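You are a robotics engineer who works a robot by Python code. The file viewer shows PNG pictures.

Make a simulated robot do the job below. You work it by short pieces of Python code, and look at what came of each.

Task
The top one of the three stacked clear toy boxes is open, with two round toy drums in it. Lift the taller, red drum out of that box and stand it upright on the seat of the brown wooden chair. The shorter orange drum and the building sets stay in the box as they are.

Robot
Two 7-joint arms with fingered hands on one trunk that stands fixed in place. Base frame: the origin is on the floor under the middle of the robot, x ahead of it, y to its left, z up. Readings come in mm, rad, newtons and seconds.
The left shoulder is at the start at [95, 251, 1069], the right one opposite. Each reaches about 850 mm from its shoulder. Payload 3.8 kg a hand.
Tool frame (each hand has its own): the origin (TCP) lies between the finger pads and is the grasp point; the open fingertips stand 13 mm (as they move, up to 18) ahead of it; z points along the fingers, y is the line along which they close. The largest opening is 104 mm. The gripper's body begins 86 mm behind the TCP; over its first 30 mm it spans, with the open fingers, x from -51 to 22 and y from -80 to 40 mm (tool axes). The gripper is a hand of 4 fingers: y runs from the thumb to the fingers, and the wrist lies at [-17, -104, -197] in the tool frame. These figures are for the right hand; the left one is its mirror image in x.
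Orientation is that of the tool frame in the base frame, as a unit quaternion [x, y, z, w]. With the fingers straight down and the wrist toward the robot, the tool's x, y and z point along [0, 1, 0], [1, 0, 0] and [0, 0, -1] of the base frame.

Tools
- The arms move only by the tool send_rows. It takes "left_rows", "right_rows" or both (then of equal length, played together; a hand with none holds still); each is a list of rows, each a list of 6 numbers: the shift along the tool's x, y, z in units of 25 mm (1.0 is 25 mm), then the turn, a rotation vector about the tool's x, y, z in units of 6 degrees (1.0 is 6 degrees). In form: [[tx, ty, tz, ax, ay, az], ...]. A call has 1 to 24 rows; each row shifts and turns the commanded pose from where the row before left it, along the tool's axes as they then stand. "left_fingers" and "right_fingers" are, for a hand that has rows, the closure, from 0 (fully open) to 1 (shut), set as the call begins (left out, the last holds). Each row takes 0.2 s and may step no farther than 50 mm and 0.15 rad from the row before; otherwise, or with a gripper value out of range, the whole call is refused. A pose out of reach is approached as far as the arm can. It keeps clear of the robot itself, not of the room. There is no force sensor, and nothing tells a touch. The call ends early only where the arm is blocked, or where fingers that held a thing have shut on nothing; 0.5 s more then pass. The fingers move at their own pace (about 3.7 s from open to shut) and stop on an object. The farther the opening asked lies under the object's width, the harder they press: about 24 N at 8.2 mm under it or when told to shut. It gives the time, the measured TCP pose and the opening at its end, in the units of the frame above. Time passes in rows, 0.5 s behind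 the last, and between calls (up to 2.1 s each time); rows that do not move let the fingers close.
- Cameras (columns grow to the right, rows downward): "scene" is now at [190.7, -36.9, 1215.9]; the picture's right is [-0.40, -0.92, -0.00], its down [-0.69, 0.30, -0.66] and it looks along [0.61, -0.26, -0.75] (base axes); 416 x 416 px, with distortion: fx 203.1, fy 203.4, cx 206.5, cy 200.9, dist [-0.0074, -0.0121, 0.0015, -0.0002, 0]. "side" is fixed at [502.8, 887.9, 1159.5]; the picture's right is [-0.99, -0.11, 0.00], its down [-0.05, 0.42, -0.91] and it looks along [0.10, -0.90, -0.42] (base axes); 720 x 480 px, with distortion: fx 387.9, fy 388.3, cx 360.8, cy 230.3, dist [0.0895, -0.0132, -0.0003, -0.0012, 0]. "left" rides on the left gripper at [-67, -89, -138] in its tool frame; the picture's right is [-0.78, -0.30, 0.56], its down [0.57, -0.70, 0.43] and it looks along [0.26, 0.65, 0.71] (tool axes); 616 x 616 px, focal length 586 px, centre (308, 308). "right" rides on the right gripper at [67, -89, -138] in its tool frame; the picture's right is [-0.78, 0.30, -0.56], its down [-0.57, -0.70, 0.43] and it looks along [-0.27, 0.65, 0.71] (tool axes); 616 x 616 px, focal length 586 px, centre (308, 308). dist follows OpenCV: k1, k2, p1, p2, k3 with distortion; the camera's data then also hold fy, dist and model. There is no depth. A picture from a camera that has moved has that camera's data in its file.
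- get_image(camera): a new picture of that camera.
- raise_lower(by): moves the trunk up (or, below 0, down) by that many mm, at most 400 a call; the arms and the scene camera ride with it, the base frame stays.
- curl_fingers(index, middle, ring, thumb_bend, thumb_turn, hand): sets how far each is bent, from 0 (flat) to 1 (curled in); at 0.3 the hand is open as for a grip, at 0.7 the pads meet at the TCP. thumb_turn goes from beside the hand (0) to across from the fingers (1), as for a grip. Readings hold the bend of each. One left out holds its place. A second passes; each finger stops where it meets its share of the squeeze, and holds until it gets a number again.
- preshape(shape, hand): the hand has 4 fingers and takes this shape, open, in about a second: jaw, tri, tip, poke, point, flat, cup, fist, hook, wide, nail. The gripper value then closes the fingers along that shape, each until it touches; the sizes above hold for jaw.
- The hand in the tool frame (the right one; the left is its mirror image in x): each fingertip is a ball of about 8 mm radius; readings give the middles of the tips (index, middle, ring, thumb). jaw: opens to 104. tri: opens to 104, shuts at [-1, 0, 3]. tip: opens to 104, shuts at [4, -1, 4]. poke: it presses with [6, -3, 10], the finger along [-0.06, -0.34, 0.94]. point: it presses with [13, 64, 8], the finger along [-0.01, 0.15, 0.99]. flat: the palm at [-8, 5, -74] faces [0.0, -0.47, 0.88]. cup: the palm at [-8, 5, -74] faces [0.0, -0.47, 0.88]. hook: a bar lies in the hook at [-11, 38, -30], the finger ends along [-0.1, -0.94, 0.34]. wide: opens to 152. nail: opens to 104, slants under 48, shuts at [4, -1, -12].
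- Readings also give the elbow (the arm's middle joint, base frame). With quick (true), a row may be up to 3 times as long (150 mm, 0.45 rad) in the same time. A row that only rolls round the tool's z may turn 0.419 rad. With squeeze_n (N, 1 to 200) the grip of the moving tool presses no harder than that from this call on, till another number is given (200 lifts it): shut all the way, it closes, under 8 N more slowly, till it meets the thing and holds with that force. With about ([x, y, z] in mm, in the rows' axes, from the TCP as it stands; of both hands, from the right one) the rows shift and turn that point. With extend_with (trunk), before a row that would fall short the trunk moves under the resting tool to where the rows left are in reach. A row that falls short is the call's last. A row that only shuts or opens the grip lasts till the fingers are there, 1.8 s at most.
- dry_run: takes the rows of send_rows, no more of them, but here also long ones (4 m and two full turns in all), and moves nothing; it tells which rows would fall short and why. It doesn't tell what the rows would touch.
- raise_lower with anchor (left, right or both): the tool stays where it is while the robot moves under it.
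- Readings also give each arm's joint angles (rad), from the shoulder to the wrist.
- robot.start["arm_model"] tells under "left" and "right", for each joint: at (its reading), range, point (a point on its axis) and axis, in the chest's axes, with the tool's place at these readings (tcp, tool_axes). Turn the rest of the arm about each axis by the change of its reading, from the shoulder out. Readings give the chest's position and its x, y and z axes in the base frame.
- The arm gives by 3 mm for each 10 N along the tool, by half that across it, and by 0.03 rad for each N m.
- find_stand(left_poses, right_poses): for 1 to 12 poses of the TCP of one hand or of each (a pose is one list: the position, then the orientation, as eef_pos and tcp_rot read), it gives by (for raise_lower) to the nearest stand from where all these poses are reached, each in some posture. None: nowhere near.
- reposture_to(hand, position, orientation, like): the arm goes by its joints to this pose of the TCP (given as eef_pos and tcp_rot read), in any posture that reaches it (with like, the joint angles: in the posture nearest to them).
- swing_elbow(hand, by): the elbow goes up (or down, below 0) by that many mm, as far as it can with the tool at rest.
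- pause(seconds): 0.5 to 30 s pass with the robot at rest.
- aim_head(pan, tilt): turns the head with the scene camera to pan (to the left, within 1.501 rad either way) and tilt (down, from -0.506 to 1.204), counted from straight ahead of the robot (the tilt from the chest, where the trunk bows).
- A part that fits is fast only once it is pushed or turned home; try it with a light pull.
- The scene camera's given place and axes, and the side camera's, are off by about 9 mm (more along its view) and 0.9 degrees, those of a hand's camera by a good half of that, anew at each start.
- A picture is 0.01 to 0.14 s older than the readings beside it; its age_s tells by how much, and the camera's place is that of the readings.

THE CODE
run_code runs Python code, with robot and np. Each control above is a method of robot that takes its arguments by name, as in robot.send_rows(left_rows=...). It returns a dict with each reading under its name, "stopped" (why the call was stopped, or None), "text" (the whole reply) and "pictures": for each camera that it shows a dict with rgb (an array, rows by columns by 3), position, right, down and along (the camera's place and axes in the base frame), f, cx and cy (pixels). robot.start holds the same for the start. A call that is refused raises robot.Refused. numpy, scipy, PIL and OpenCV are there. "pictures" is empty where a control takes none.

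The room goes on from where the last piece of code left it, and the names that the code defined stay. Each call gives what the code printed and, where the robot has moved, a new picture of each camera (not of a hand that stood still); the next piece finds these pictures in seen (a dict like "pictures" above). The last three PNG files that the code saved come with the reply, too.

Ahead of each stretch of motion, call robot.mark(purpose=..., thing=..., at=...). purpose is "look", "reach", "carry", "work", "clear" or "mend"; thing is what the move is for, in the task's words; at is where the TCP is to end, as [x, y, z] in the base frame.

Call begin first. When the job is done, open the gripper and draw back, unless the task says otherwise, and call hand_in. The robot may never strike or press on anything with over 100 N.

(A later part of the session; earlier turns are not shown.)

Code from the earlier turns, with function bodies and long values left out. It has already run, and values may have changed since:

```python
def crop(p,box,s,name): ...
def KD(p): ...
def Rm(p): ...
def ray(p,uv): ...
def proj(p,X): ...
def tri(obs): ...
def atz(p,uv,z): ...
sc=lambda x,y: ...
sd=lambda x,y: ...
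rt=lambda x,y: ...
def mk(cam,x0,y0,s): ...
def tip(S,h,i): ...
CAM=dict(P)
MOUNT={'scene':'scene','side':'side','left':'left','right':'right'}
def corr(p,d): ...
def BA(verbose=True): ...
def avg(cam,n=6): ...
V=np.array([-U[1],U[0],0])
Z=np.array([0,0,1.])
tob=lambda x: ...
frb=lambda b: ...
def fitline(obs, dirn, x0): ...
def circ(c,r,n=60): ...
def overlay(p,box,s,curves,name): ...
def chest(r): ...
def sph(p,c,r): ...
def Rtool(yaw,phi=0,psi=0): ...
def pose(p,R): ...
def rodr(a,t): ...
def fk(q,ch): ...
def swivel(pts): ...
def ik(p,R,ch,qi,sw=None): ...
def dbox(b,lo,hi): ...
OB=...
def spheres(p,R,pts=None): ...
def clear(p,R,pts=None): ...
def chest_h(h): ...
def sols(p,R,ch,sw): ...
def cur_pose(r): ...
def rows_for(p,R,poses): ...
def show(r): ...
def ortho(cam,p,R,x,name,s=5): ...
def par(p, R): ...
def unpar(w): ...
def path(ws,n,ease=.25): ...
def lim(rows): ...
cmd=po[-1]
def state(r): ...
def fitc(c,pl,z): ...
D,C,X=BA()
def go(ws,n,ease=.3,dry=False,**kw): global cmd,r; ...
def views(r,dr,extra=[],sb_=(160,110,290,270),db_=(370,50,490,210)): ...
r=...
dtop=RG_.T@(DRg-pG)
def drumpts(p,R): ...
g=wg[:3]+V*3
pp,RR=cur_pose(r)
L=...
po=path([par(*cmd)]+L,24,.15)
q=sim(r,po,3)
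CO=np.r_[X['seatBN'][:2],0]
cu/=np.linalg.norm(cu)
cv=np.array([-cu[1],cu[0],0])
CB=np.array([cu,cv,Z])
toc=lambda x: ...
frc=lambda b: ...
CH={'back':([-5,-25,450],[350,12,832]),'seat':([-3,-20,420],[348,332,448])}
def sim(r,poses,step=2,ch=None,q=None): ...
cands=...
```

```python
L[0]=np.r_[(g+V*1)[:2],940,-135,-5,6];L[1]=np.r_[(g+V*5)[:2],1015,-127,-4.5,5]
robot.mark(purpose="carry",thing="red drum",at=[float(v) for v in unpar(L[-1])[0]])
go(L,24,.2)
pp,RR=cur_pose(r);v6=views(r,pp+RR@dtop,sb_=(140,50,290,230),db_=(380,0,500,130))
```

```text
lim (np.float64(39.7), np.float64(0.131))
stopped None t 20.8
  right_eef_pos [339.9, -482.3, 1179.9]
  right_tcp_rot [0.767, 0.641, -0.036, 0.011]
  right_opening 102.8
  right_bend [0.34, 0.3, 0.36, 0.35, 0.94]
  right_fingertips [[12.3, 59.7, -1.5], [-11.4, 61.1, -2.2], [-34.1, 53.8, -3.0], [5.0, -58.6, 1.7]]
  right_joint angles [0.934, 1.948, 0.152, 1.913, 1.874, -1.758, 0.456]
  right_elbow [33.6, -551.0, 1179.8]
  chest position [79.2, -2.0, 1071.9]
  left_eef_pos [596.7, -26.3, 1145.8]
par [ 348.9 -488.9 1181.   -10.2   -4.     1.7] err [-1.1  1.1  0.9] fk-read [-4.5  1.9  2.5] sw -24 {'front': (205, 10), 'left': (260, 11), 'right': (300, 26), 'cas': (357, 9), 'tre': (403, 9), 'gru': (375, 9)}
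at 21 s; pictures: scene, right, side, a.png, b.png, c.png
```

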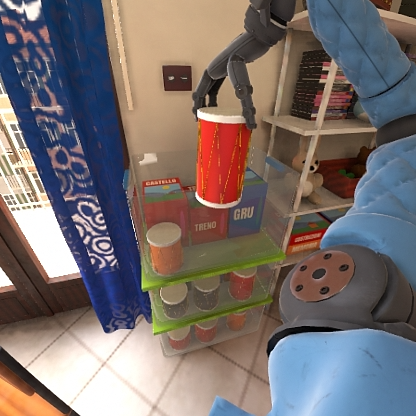

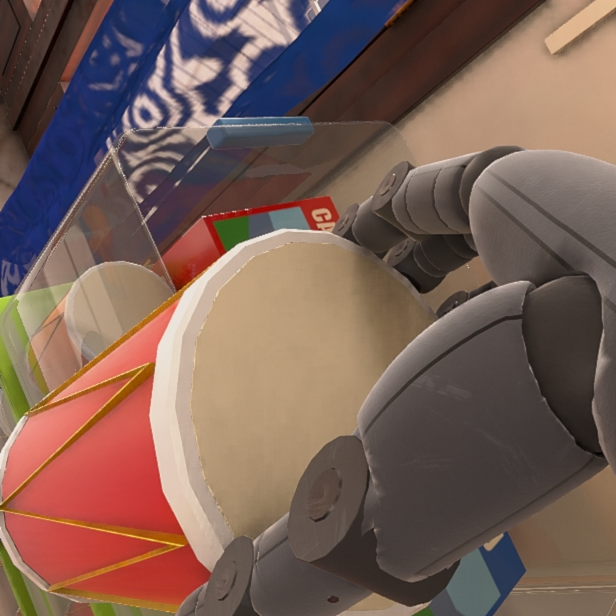

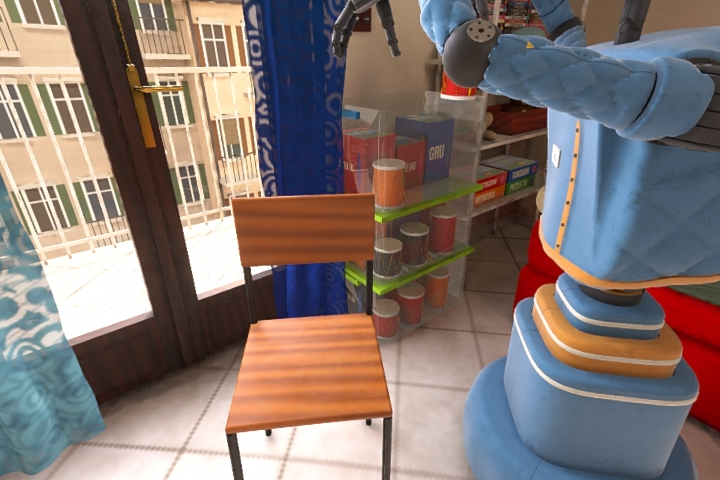

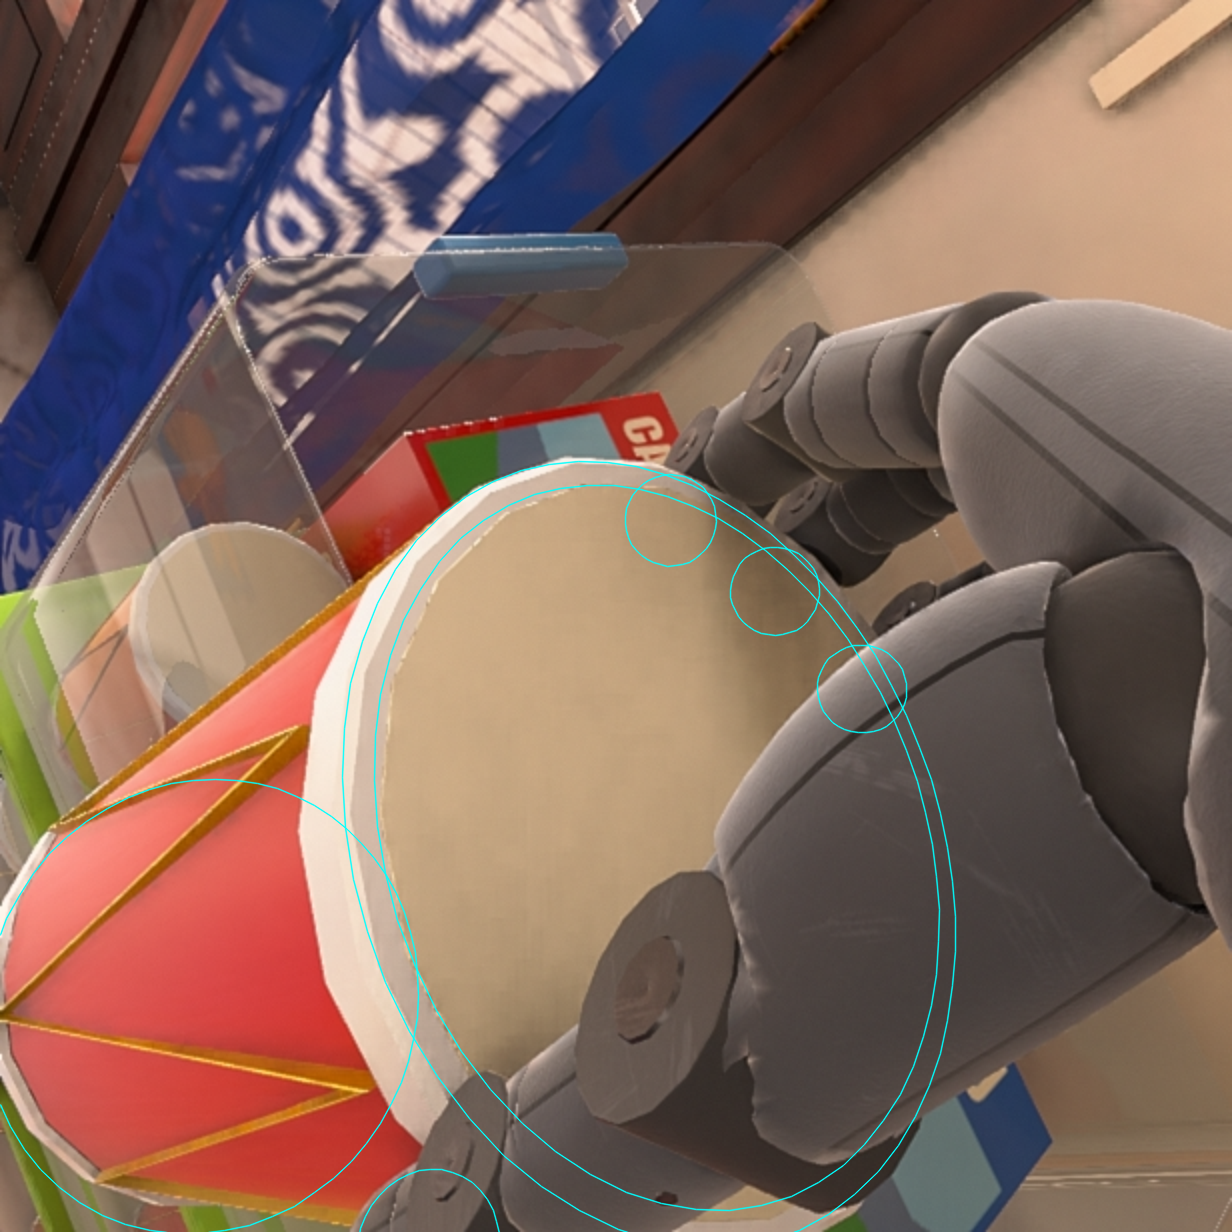

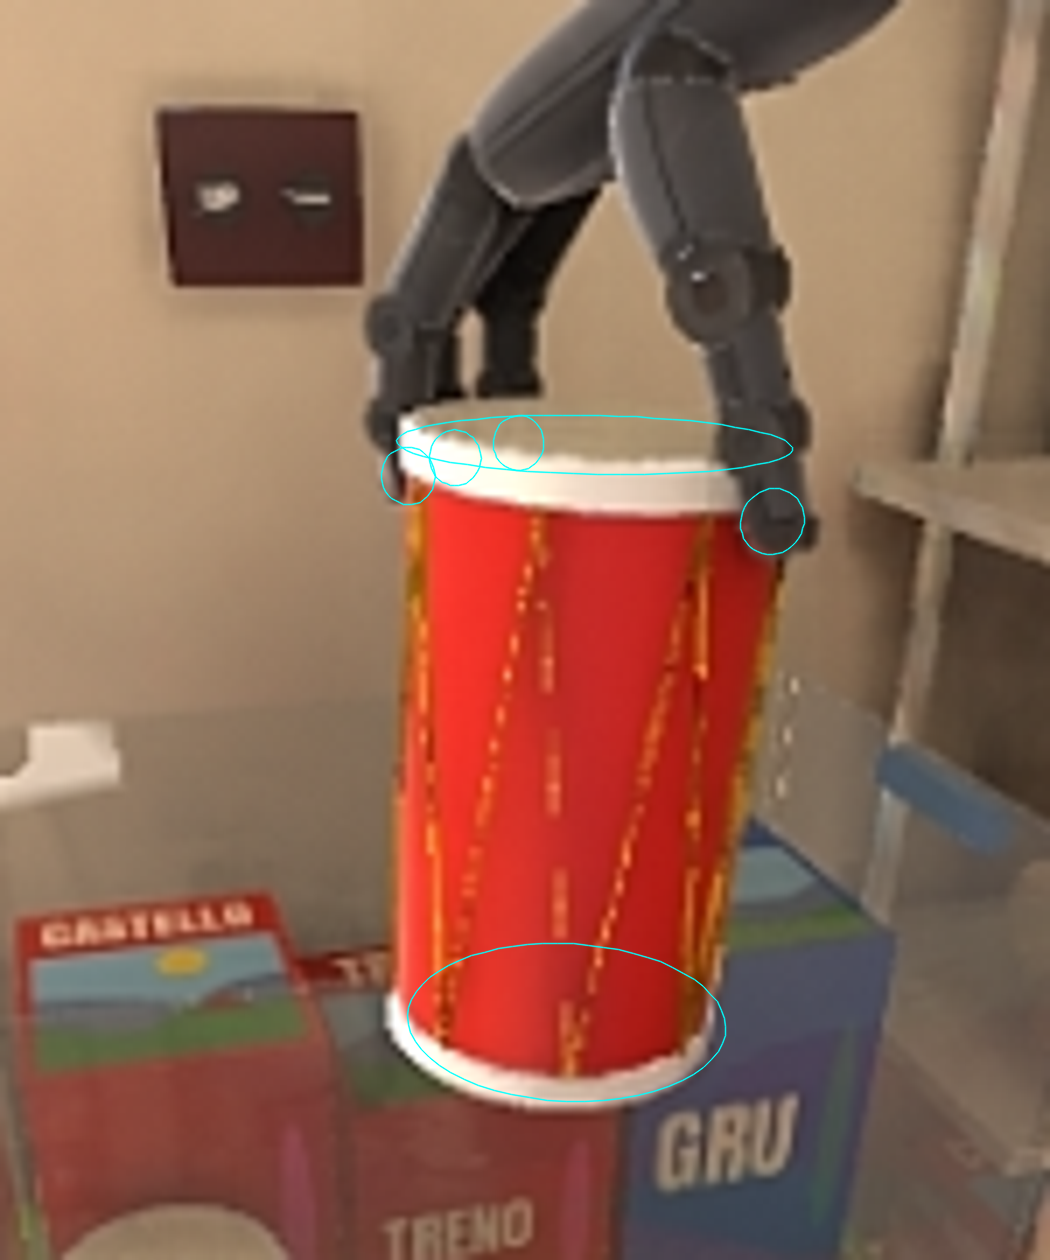

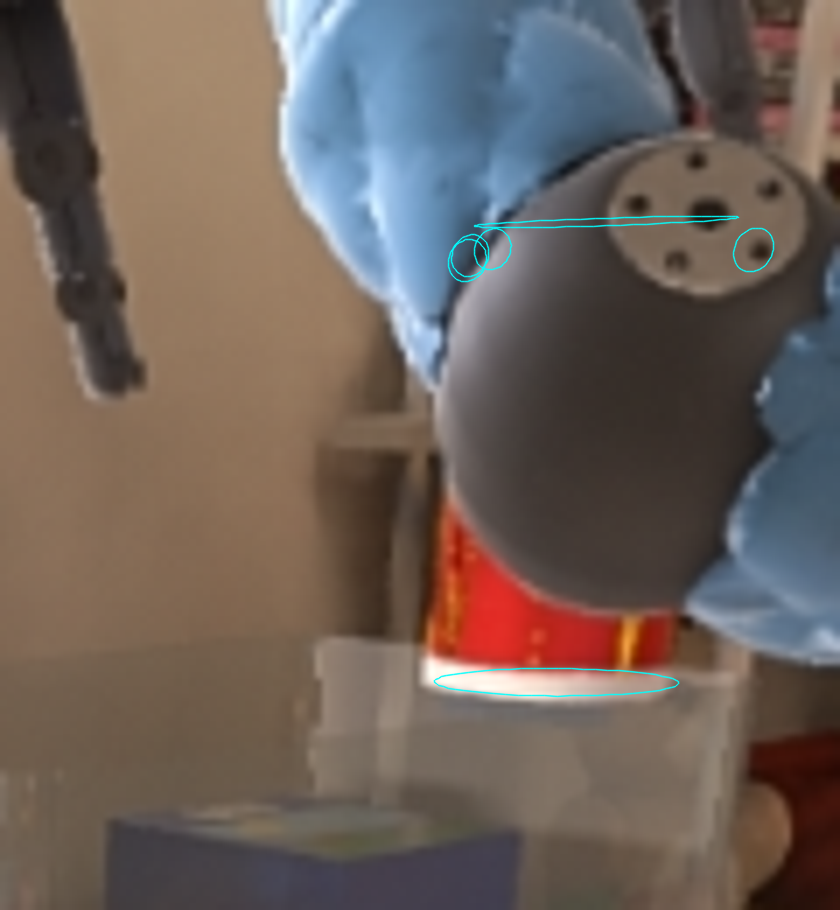

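```python
S6=r
A1=[[355,-452,1115,25,-5,6],[390,-395,1020,55,-5,6],[432,-290,920,65,-5,6]]
A2=[[438,-130,860,62,-5,6],[458,50,845,52,-5,6],[530,140,830,40,-5,6],[612,165,805,35,-5,6]]
poA=path([par(*cmd)]+A1,18,.25);poB=path([A1[-1]]+A2,20,.25)
print(lim(rows_for(*cmd,poA)),lim(rows_for(*poA[-1],poB)))
print(robot.dry_run(right_rows=rows_for(*cmd,poA+poB[3::4]))['text'])
q=sim(r,poA+poB,2)
```

```text
(np.float64(34.9), np.float64(0.115)) (np.float64(35.6), np.float64(0.066))
every row is in reach
right fingertips at the last pose, as now bent (base frame): [[644.0, 207.0, 800.0], [659.0, 189.0, 802.0], [666.0, 166.0, 806.0], [551.0, 134.0, 809.0]]
1 [ 340.6 -481.1 1173.9] e 0.0 [0.93, 1.91, 0.14, 1.9, 1.88, -1.76, 0.39] sw -25 d 408 el [  41.7 -552.9 1172.4] front (198, 9) drum front 48
3 [ 340.5 -473.7 1158.4] e 0.0 [0.97, 1.84, 0.12, 1.92, 1.9, -1.78, 0.27] sw -28 d 405 el [  54.9 -561.  1152.5] front (182, 9) drum front 51
5 [ 342.1 -460.7 1132.4] e 0.0 [1.12, 1.7, 0.0, 1.96, 1.92, -1.83, 0.13] sw -35 d 394 el [  79.2 -570.4 1117.9] front (159, 9) drum front 62
7 [ 346.4 -445.5 1101.7] e 0.0 [1.3, 1.77, -0.32, 2.02, 2.03, -1.67, -0.1] sw -25 d 381 el [  57.4 -568.4 1119.4] front (140, 9) drum front 71
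9 [ 360.  -428.1 1065.6] e 0.0 [1.32, 1.78, -0.48, 2.06, 2.09, -1.55, -0.32] sw -19 d 371 el [  59.2 -569.3 1115. ] front (123, 9) drum front 74
11 [ 381.6 -397.7 1016.1] e 0.0 [1.28, 1.71, -0.59, 2.12, 2.07, -1.43, -0.47] sw -13 d 356 el [  80.5 -572.3 1104.4] front (117, 9) drum front 81
13 [ 402.2 -352.5  967.4] e 0.0 [1.22, 1.58, -0.65, 2.19, 1.95, -1.34, -0.45] sw -11 d 336 el [ 119.4 -573.4 1081.4] front (123, 13) drum front 98
15 [ 417.1 -313.8  933.4] e 0.0 [1.19, 1.44, -0.7, 2.24, 1.81, -1.31, -0.37] sw -12 d 325 el [ 156.9 -568.2 1055.4] front (136, 13) drum front 115
17 [ 423.2 -297.   919.6] e 0.0 [1.19, 1.38, -0.72, 2.25, 1.74, -1.3, -0.32] sw -13 d 322 el [ 173.2 -563.9 1043.5] front (132, 26) drum front 123
19 [ 423.4 -278.3  909.9] e 0.0 [1.18, 1.33, -0.75, 2.28, 1.68, -1.3, -0.25] sw -14 d 313 el [ 186.7 -559.2 1033.8] front (123, 26) drum front 136
21 [ 424.4 -233.7  888.7] e 0.0 [1.19, 1.19, -0.81, 2.33, 1.52, -1.32, -0.09] sw -16 d 299 el [ 222.3 -542.4 1009.5] front (104, 26) drum front 167
23 [ 427.3 -167.2  865.6] e 0.0 [1.21, 0.96, -0.92, 2.35, 1.3, -1.39, 0.14] sw -20 d 294 el [ 277.6 -501.3  976.1] front (91, 26) drum back 127
25 [431.1 -97.5 855.3] e 0.0 [1.26, 0.71, -1.03, 2.31, 1.13, -1.48, 0.33] sw -24 d 306 el [ 329.6 -441.8  954.1] back (70, 9) drum back 96
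27 [436.8 -27.  850.4] e 0.0 [1.3, 0.47, -1.12, 2.2, 0.98, -1.56, 0.5] sw -27 d 334 el [ 367.8 -372.2  944.3] back (77, 9) drum back 79
29 [447.4  43.1 844.9] e 0.0 [1.33, 0.24, -1.2, 2.03, 0.86, -1.6, 0.62] sw -28 d 378 el [ 388.9 -300.4  943. ] back (116, 12) drum back 88
31 [481.  104.6 837.2] e 0.0 [1.37, 0.04, -1.24, 1.75, 0.77, -1.58, 0.69] sw -29 d 442 el [ 395.7 -236.3  950.4] back (150, 12) drum back 106
33 [536.2 146.1 825.1] e 0.0 [1.4, -0.11, -1.25, 1.4, 0.72, -1.48, 0.66] sw -29 d 512 el [ 394.1 -185.9  963.9] back (154, 13) drum back 122
35 [581.  160.7 811.1] e 0.0 [1.43, -0.21, -1.24, 1.12, 0.72, -1.36, 0.59] sw -29 d 556 el [ 389.6 -156.1  974.6] back (145, 13) drum back 127
37 [600.9 163.3 804.6] e 0.0 [1.44, -0.25, -1.24, 0.99, 0.73, -1.3, 0.54] sw -29 d 574 el [ 386.9 -143.1  980.2] back (142, 13) drum back 125
at 21 s; pictures: scene, side
```

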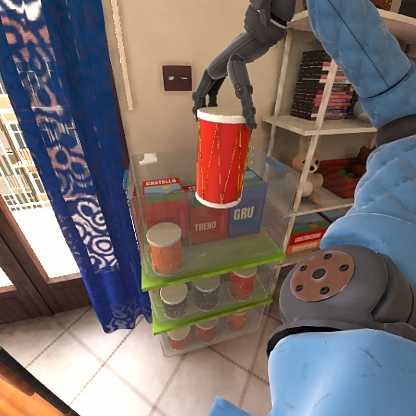

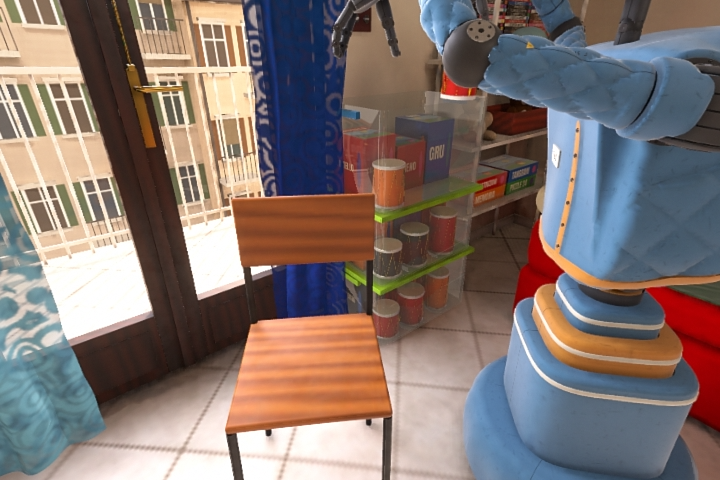

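```python
robot.mark(purpose="carry",thing="red drum",at=[float(v) for v in poB[-1][0]])
go(A1,18,.25)
poB=go(A2,20,.25,dry=True);q=sim(r,poB,2)
```

```text
lim (np.float64(34.9), np.float64(0.115))
stopped None t 25.1
  right_eef_pos [423.2, -293.7, 922.5]
  right_tcp_rot [0.22, 0.973, -0.06, 0.034]
  right_opening 102.8
  right_bend [0.34, 0.3, 0.36, 0.35, 0.94]
  right_fingertips [[12.3, 59.7, -1.5], [-11.4, 61.1, -2.2], [-34.1, 53.8, -3.0], [5.0, -58.6, 1.7]]
  right_joint angles [1.159, 1.381, -0.674, 2.278, 1.74, -1.314, -0.293]
  right_elbow [170.9, -562.7, 1040.6]
  chest position [79.4, -3.2, 1071.9]
  left_eef_pos [596.5, -26.1, 1146.0]
par [ 432.  -286.7  922.9   64.8   -5.3    5.9] err [-0.   3.3  2.9] fk-read [-4.9  0.2  2.1] sw -14 {'front': (132, 26), 'left': (146, 5), 'right': (184, 26), 'cas': (303, 13), 'tre': (330, 13), 'gru': (305, 26)}
lim (np.float64(35.6), np.float64(0.066))
every row is in reach
right fingertips at the last pose, as now bent (base frame): [[644.0, 207.0, 800.0], [659.0, 189.0, 802.0], [665.0, 166.0, 806.0], [551.0, 134.0, 809.0]]
1 [ 423.4 -278.3  909.9] e 0.0 [1.15, 1.32, -0.71, 2.28, 1.67, -1.32, -0.25] sw -15 d 313 el [ 188.6 -559.4 1029.9] front (121, 26) drum front 136
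3 [ 424.4 -233.7  888.7] e 0.0 [1.16, 1.18, -0.77, 2.33, 1.52, -1.34, -0.08] sw -17 d 299 el [ 224.2 -541.8 1004.6] front (102, 26) drum front 167
5 [ 427.3 -167.2  865.6] e 0.0 [1.19, 0.94, -0.89, 2.35, 1.29, -1.41, 0.14] sw -22 d 293 el [ 278.8 -499.7  970.6] front (91, 26) drum back 127
7 [431.1 -97.5 855.3] e 0.0 [1.24, 0.7, -1.01, 2.31, 1.12, -1.5, 0.33] sw -26 d 306 el [ 329.8 -439.6  948.6] back (70, 9) drum back 96
9 [436.8 -27.  850.4] e 0.0 [1.28, 0.46, -1.11, 2.2, 0.97, -1.58, 0.49] sw -28 d 334 el [ 367.1 -369.9  939.1] back (77, 9) drum back 79
11 [447.4  43.1 844.9] e 0.0 [1.32, 0.23, -1.18, 2.03, 0.85, -1.62, 0.61] sw -29 d 379 el [ 387.5 -298.5  938.3] back (116, 12) drum back 88
13 [481.  104.6 837.2] e 0.0 [1.35, 0.03, -1.23, 1.75, 0.76, -1.59, 0.68] sw -30 d 443 el [ 394.1 -234.8  946.4] back (150, 12) drum back 106
15 [536.2 146.1 825.1] e 0.0 [1.39, -0.12, -1.23, 1.4, 0.71, -1.49, 0.65] sw -30 d 512 el [ 392.7 -184.7  960.9] back (154, 13) drum back 122
17 [581.  160.7 811.1] e 0.0 [1.42, -0.22, -1.23, 1.12, 0.7, -1.37, 0.58] sw -30 d 557 el [ 388.4 -155.2  972.4] back (145, 13) drum back 127
19 [600.9 163.3 804.6] e 0.0 [1.44, -0.26, -1.22, 0.98, 0.71, -1.3, 0.53] sw -30 d 574 el [ 385.8 -142.3  978.5] back (142, 13) drum back 125
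at 25 s; pictures: scene, right, side
```

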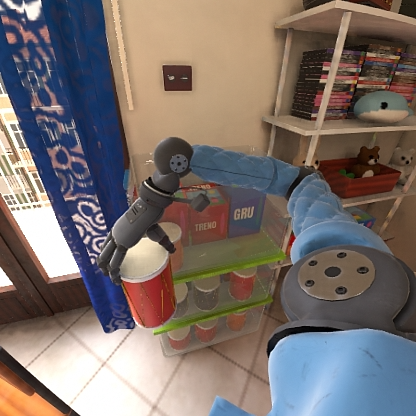

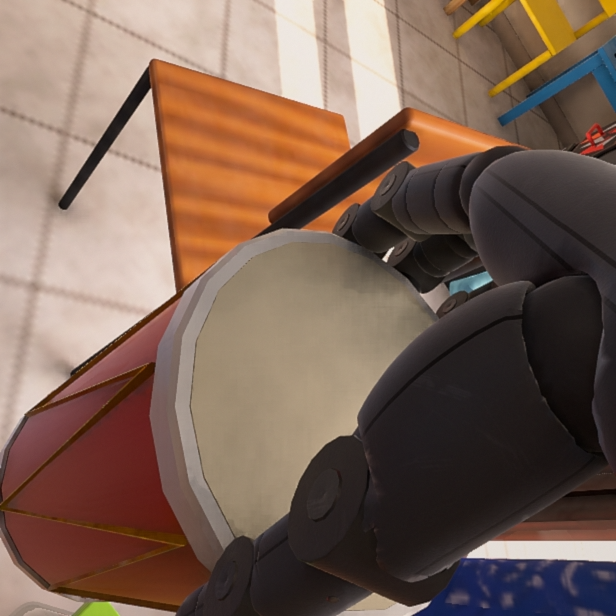

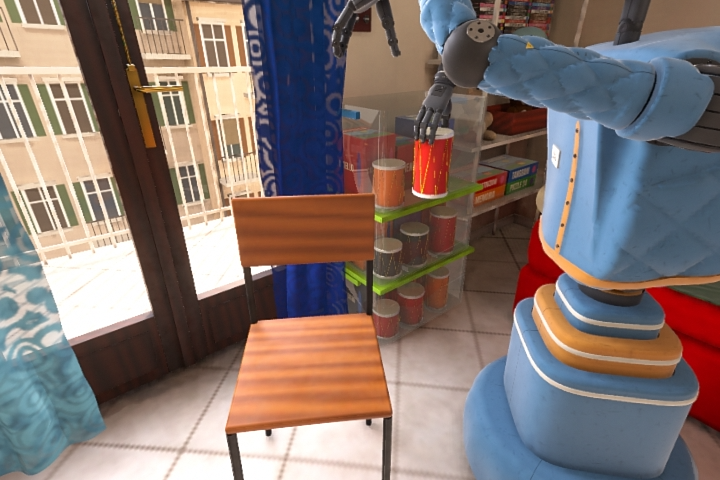

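```python
S7=r;CAM['right7']=seen['right'];MOUNT['right7']='right'
v7=(corr(seen['right'],D['right']),corr(seen['scene'],D['scene']),corr(seen['side'],D['side']))
print({k:proj(v7[0],X[k])[0] for k in('seatFN','seatFF','backN')})
assert np.linalg.norm(proj(v7[0],X['backN'])[0]-[406,109])<25
go(A2,20,.25)
robot.mark(purpose="look",thing="seat of the brown wooden chair",at=r['right_eef_pos'])
r=robot.aim_head(pan=0.3,tilt=0.7);state(r)
pp,RR=cur_pose(r);v8=views(r,pp+RR@dtop,sb_=(130,120,290,290),db_=(240,150,400,360));S8=r
```

```text
{'seatFN': array([153.4,  56.7]), 'seatFF': array([343.7, 115.8]), 'backN': array([408.1, 105.8])}
lim (np.float64(35.6), np.float64(0.066))
stopped None t 29.7
  right_eef_pos [603.0, 163.5, 805.0]
  right_tcp_rot [0.462, 0.884, -0.065, 0.014]
  right_opening 102.6
  right_bend [0.34, 0.3, 0.36, 0.35, 0.94]
  right_fingertips [[12.3, 59.7, -1.5], [-11.4, 61.1, -2.2], [-34.1, 53.8, -3.0], [5.0, -58.6, 1.7]]
  right_joint angles [1.613, -0.215, -1.511, 1.012, 0.99, -1.175, 0.668]
  right_elbow [400.4, -153.4, 1022.7]
  chest position [80.9, 1.0, 1072.6]
  left_eef_pos [598.0, -24.3, 1146.1]
par [614.1 165.2 805.4  35.1  -4.9   5.9] err [2.1 0.2 0.4] fk-read [-2.9  3.   4.1] sw -9 {'front': (257, 26), 'left': (257, 26), 'right': (514, 31), 'cas': (431, 26), 'tre': (500, 27), 'gru': (558, 29)}
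par [614.4 165.4 805.5  35.   -5.    5.8] err [2.4 0.4 0.5] fk-read [-2.3  2.1  3.8] sw -9 {'front': (258, 26), 'left': (258, 26), 'right': (514, 31), 'cas': (431, 26), 'tre': (500, 27), 'gru': (558, 29)}
at 32 s; pictures: scene, right, side, a.png, b.png, c.png
```

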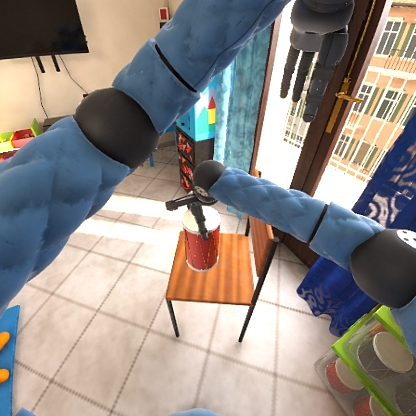

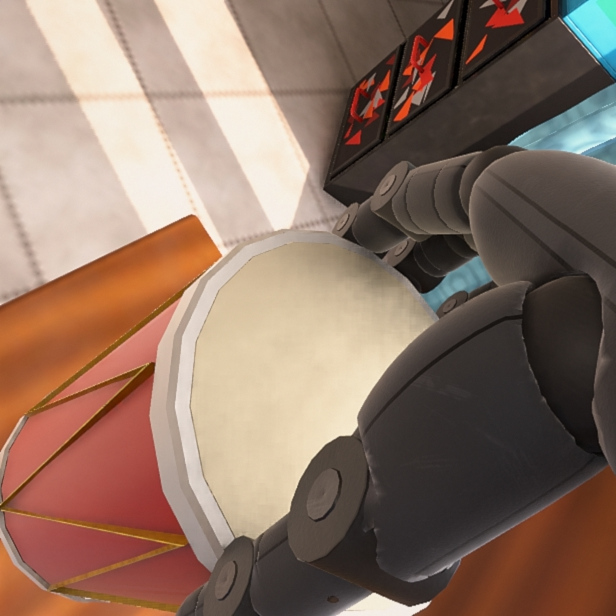

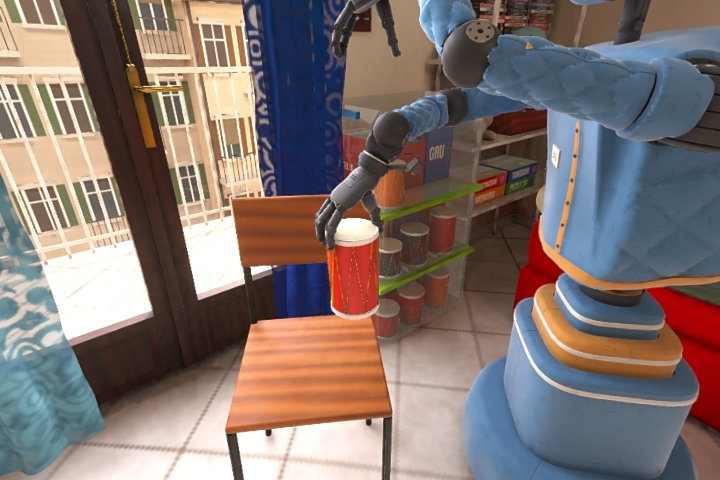

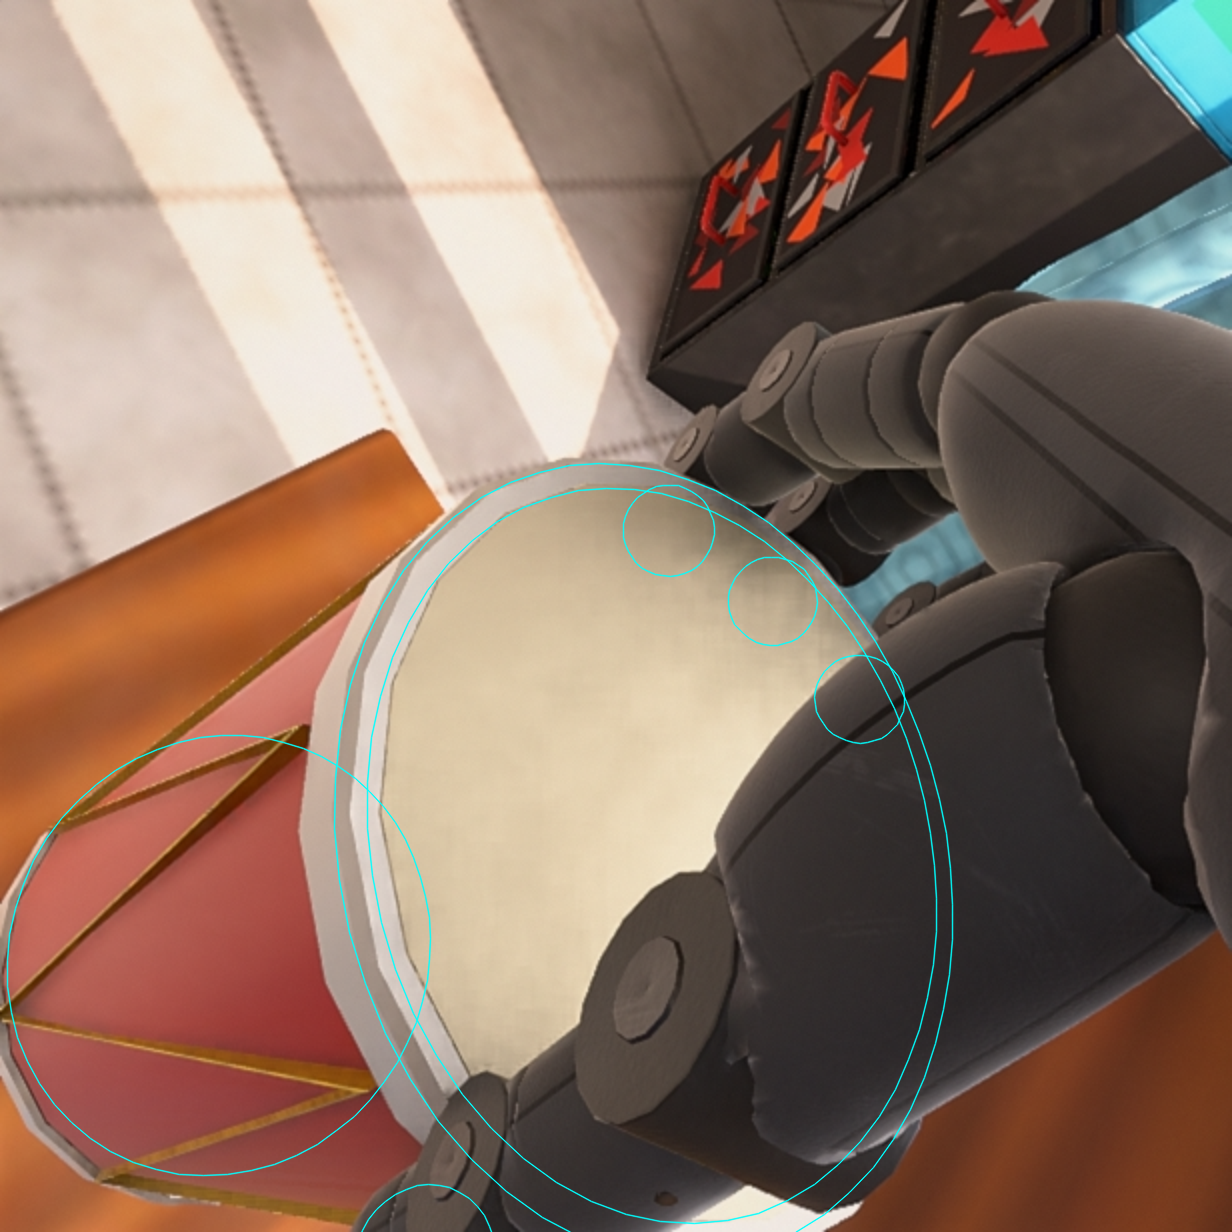

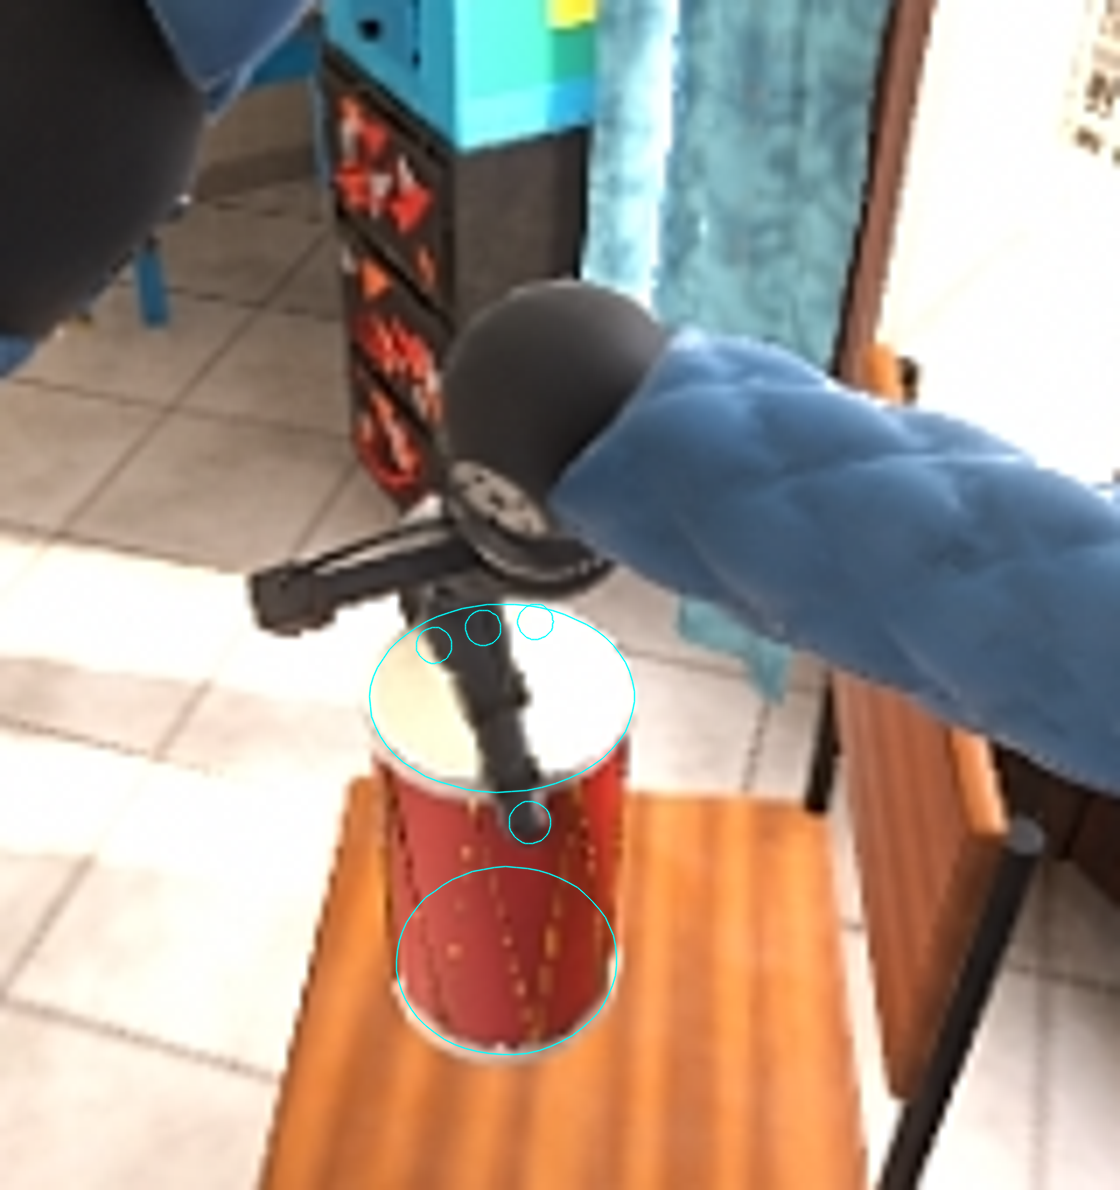

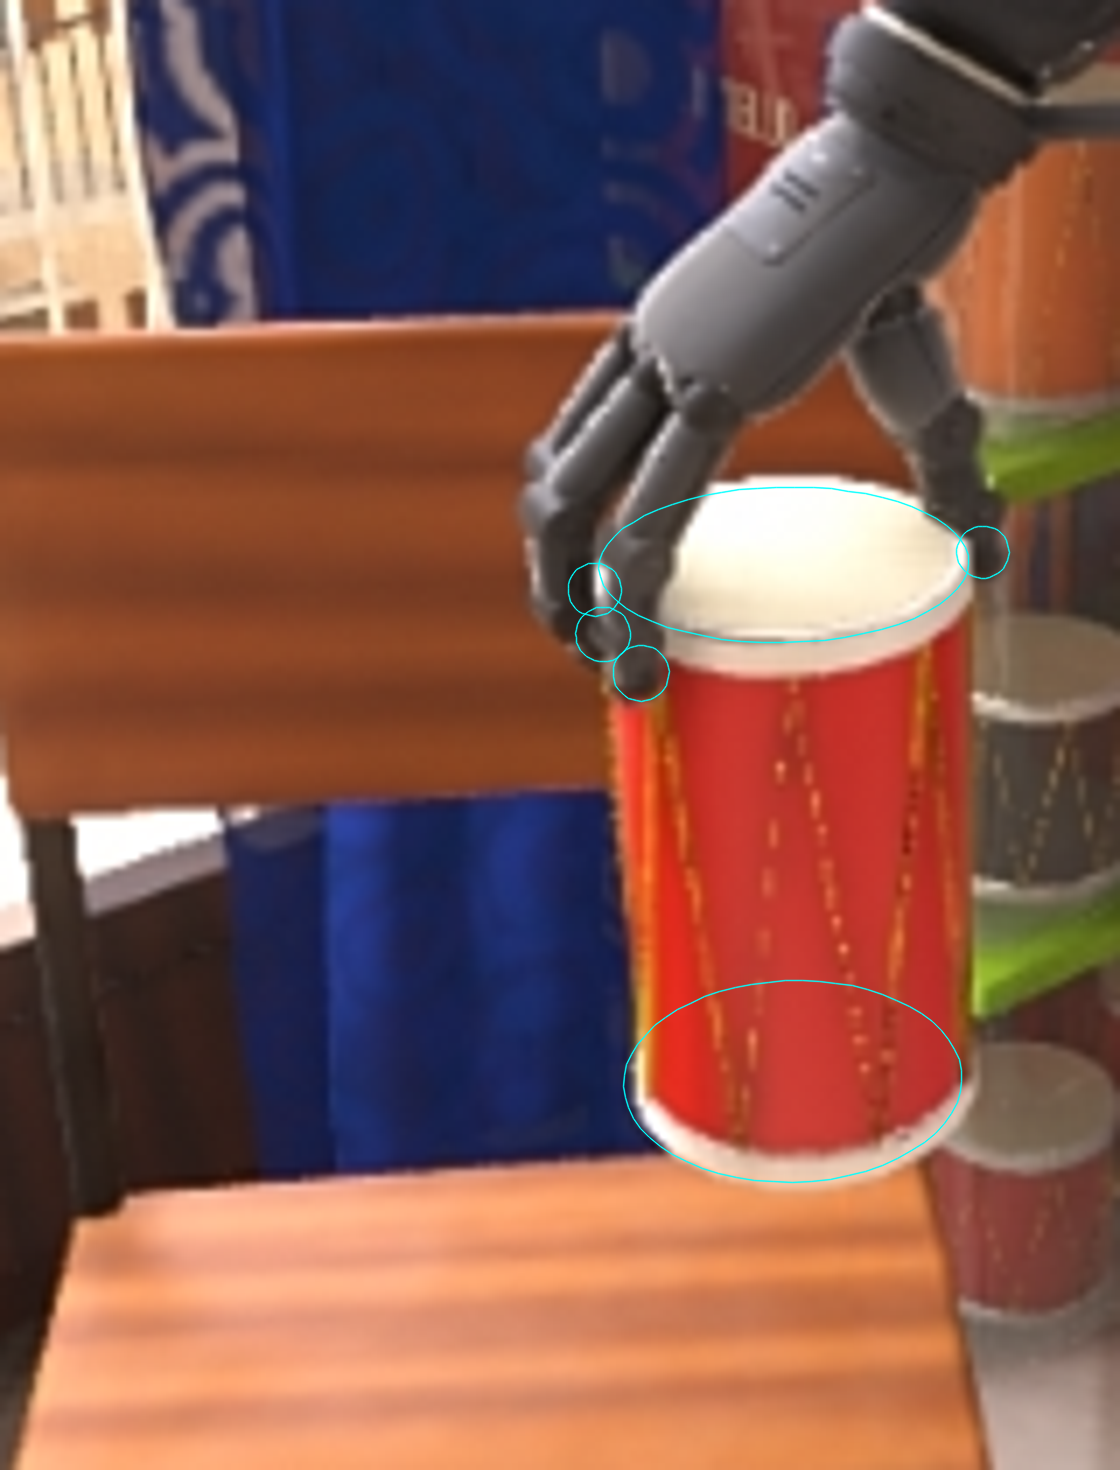

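```python
robot.mark(purpose="carry",thing="red drum",at=[640,185,621])
r=robot.raise_lower(by=-135);show(r);state(r);print(r['chest axes'],r['left_elbow'],r['left_tcp_rot'])
pp,RR=cur_pose(r);v9=views(r,pp+RR@dtop,sb_=(130,120,290,290),db_=(270,240,410,410));S9=r
```

```text
stopped None t 33.8
  right_eef_pos [601.3, 164.5, 672.7]
  right_tcp_rot [0.462, 0.884, -0.068, 0.018]
  right_opening 102.6
  right_bend [0.34, 0.3, 0.36, 0.35, 0.94]
  right_fingertips [[12.3, 59.7, -1.5], [-11.4, 61.1, -2.2], [-34.1, 53.8, -3.0], [5.0, -58.6, 1.7]]
  right_joint angles [1.389, -0.257, -1.056, 1.312, 0.435, -1.567, 0.548]
  right_elbow [420.3, -142.1, 787.3]
  chest position [139.6, 0.4, 937.4]
  left_eef_pos [594.0, -23.7, 1012.9]
par [612.4 166.2 673.1  35.1  -5.4   6. ] err [   0.4    1.2 -131.9] fk-read [-2.2  2.   3. ] sw -47 {'front': (250, 26), 'left': (250, 26), 'right': (509, 31), 'cas': (400, 26), 'tre': (455, 28), 'gru': (523, 31)}
[[0.9325, -0.0002, -0.3612], [0.0, 1.0, -0.0005], [0.3612, 0.0004, 0.9325]] [455.8, 236.1, 1038.8] [0.707, 0.707, 0.001, 0.0]
at 34 s; pictures: scene, right, left, side, a.png, b.png, c.png
```

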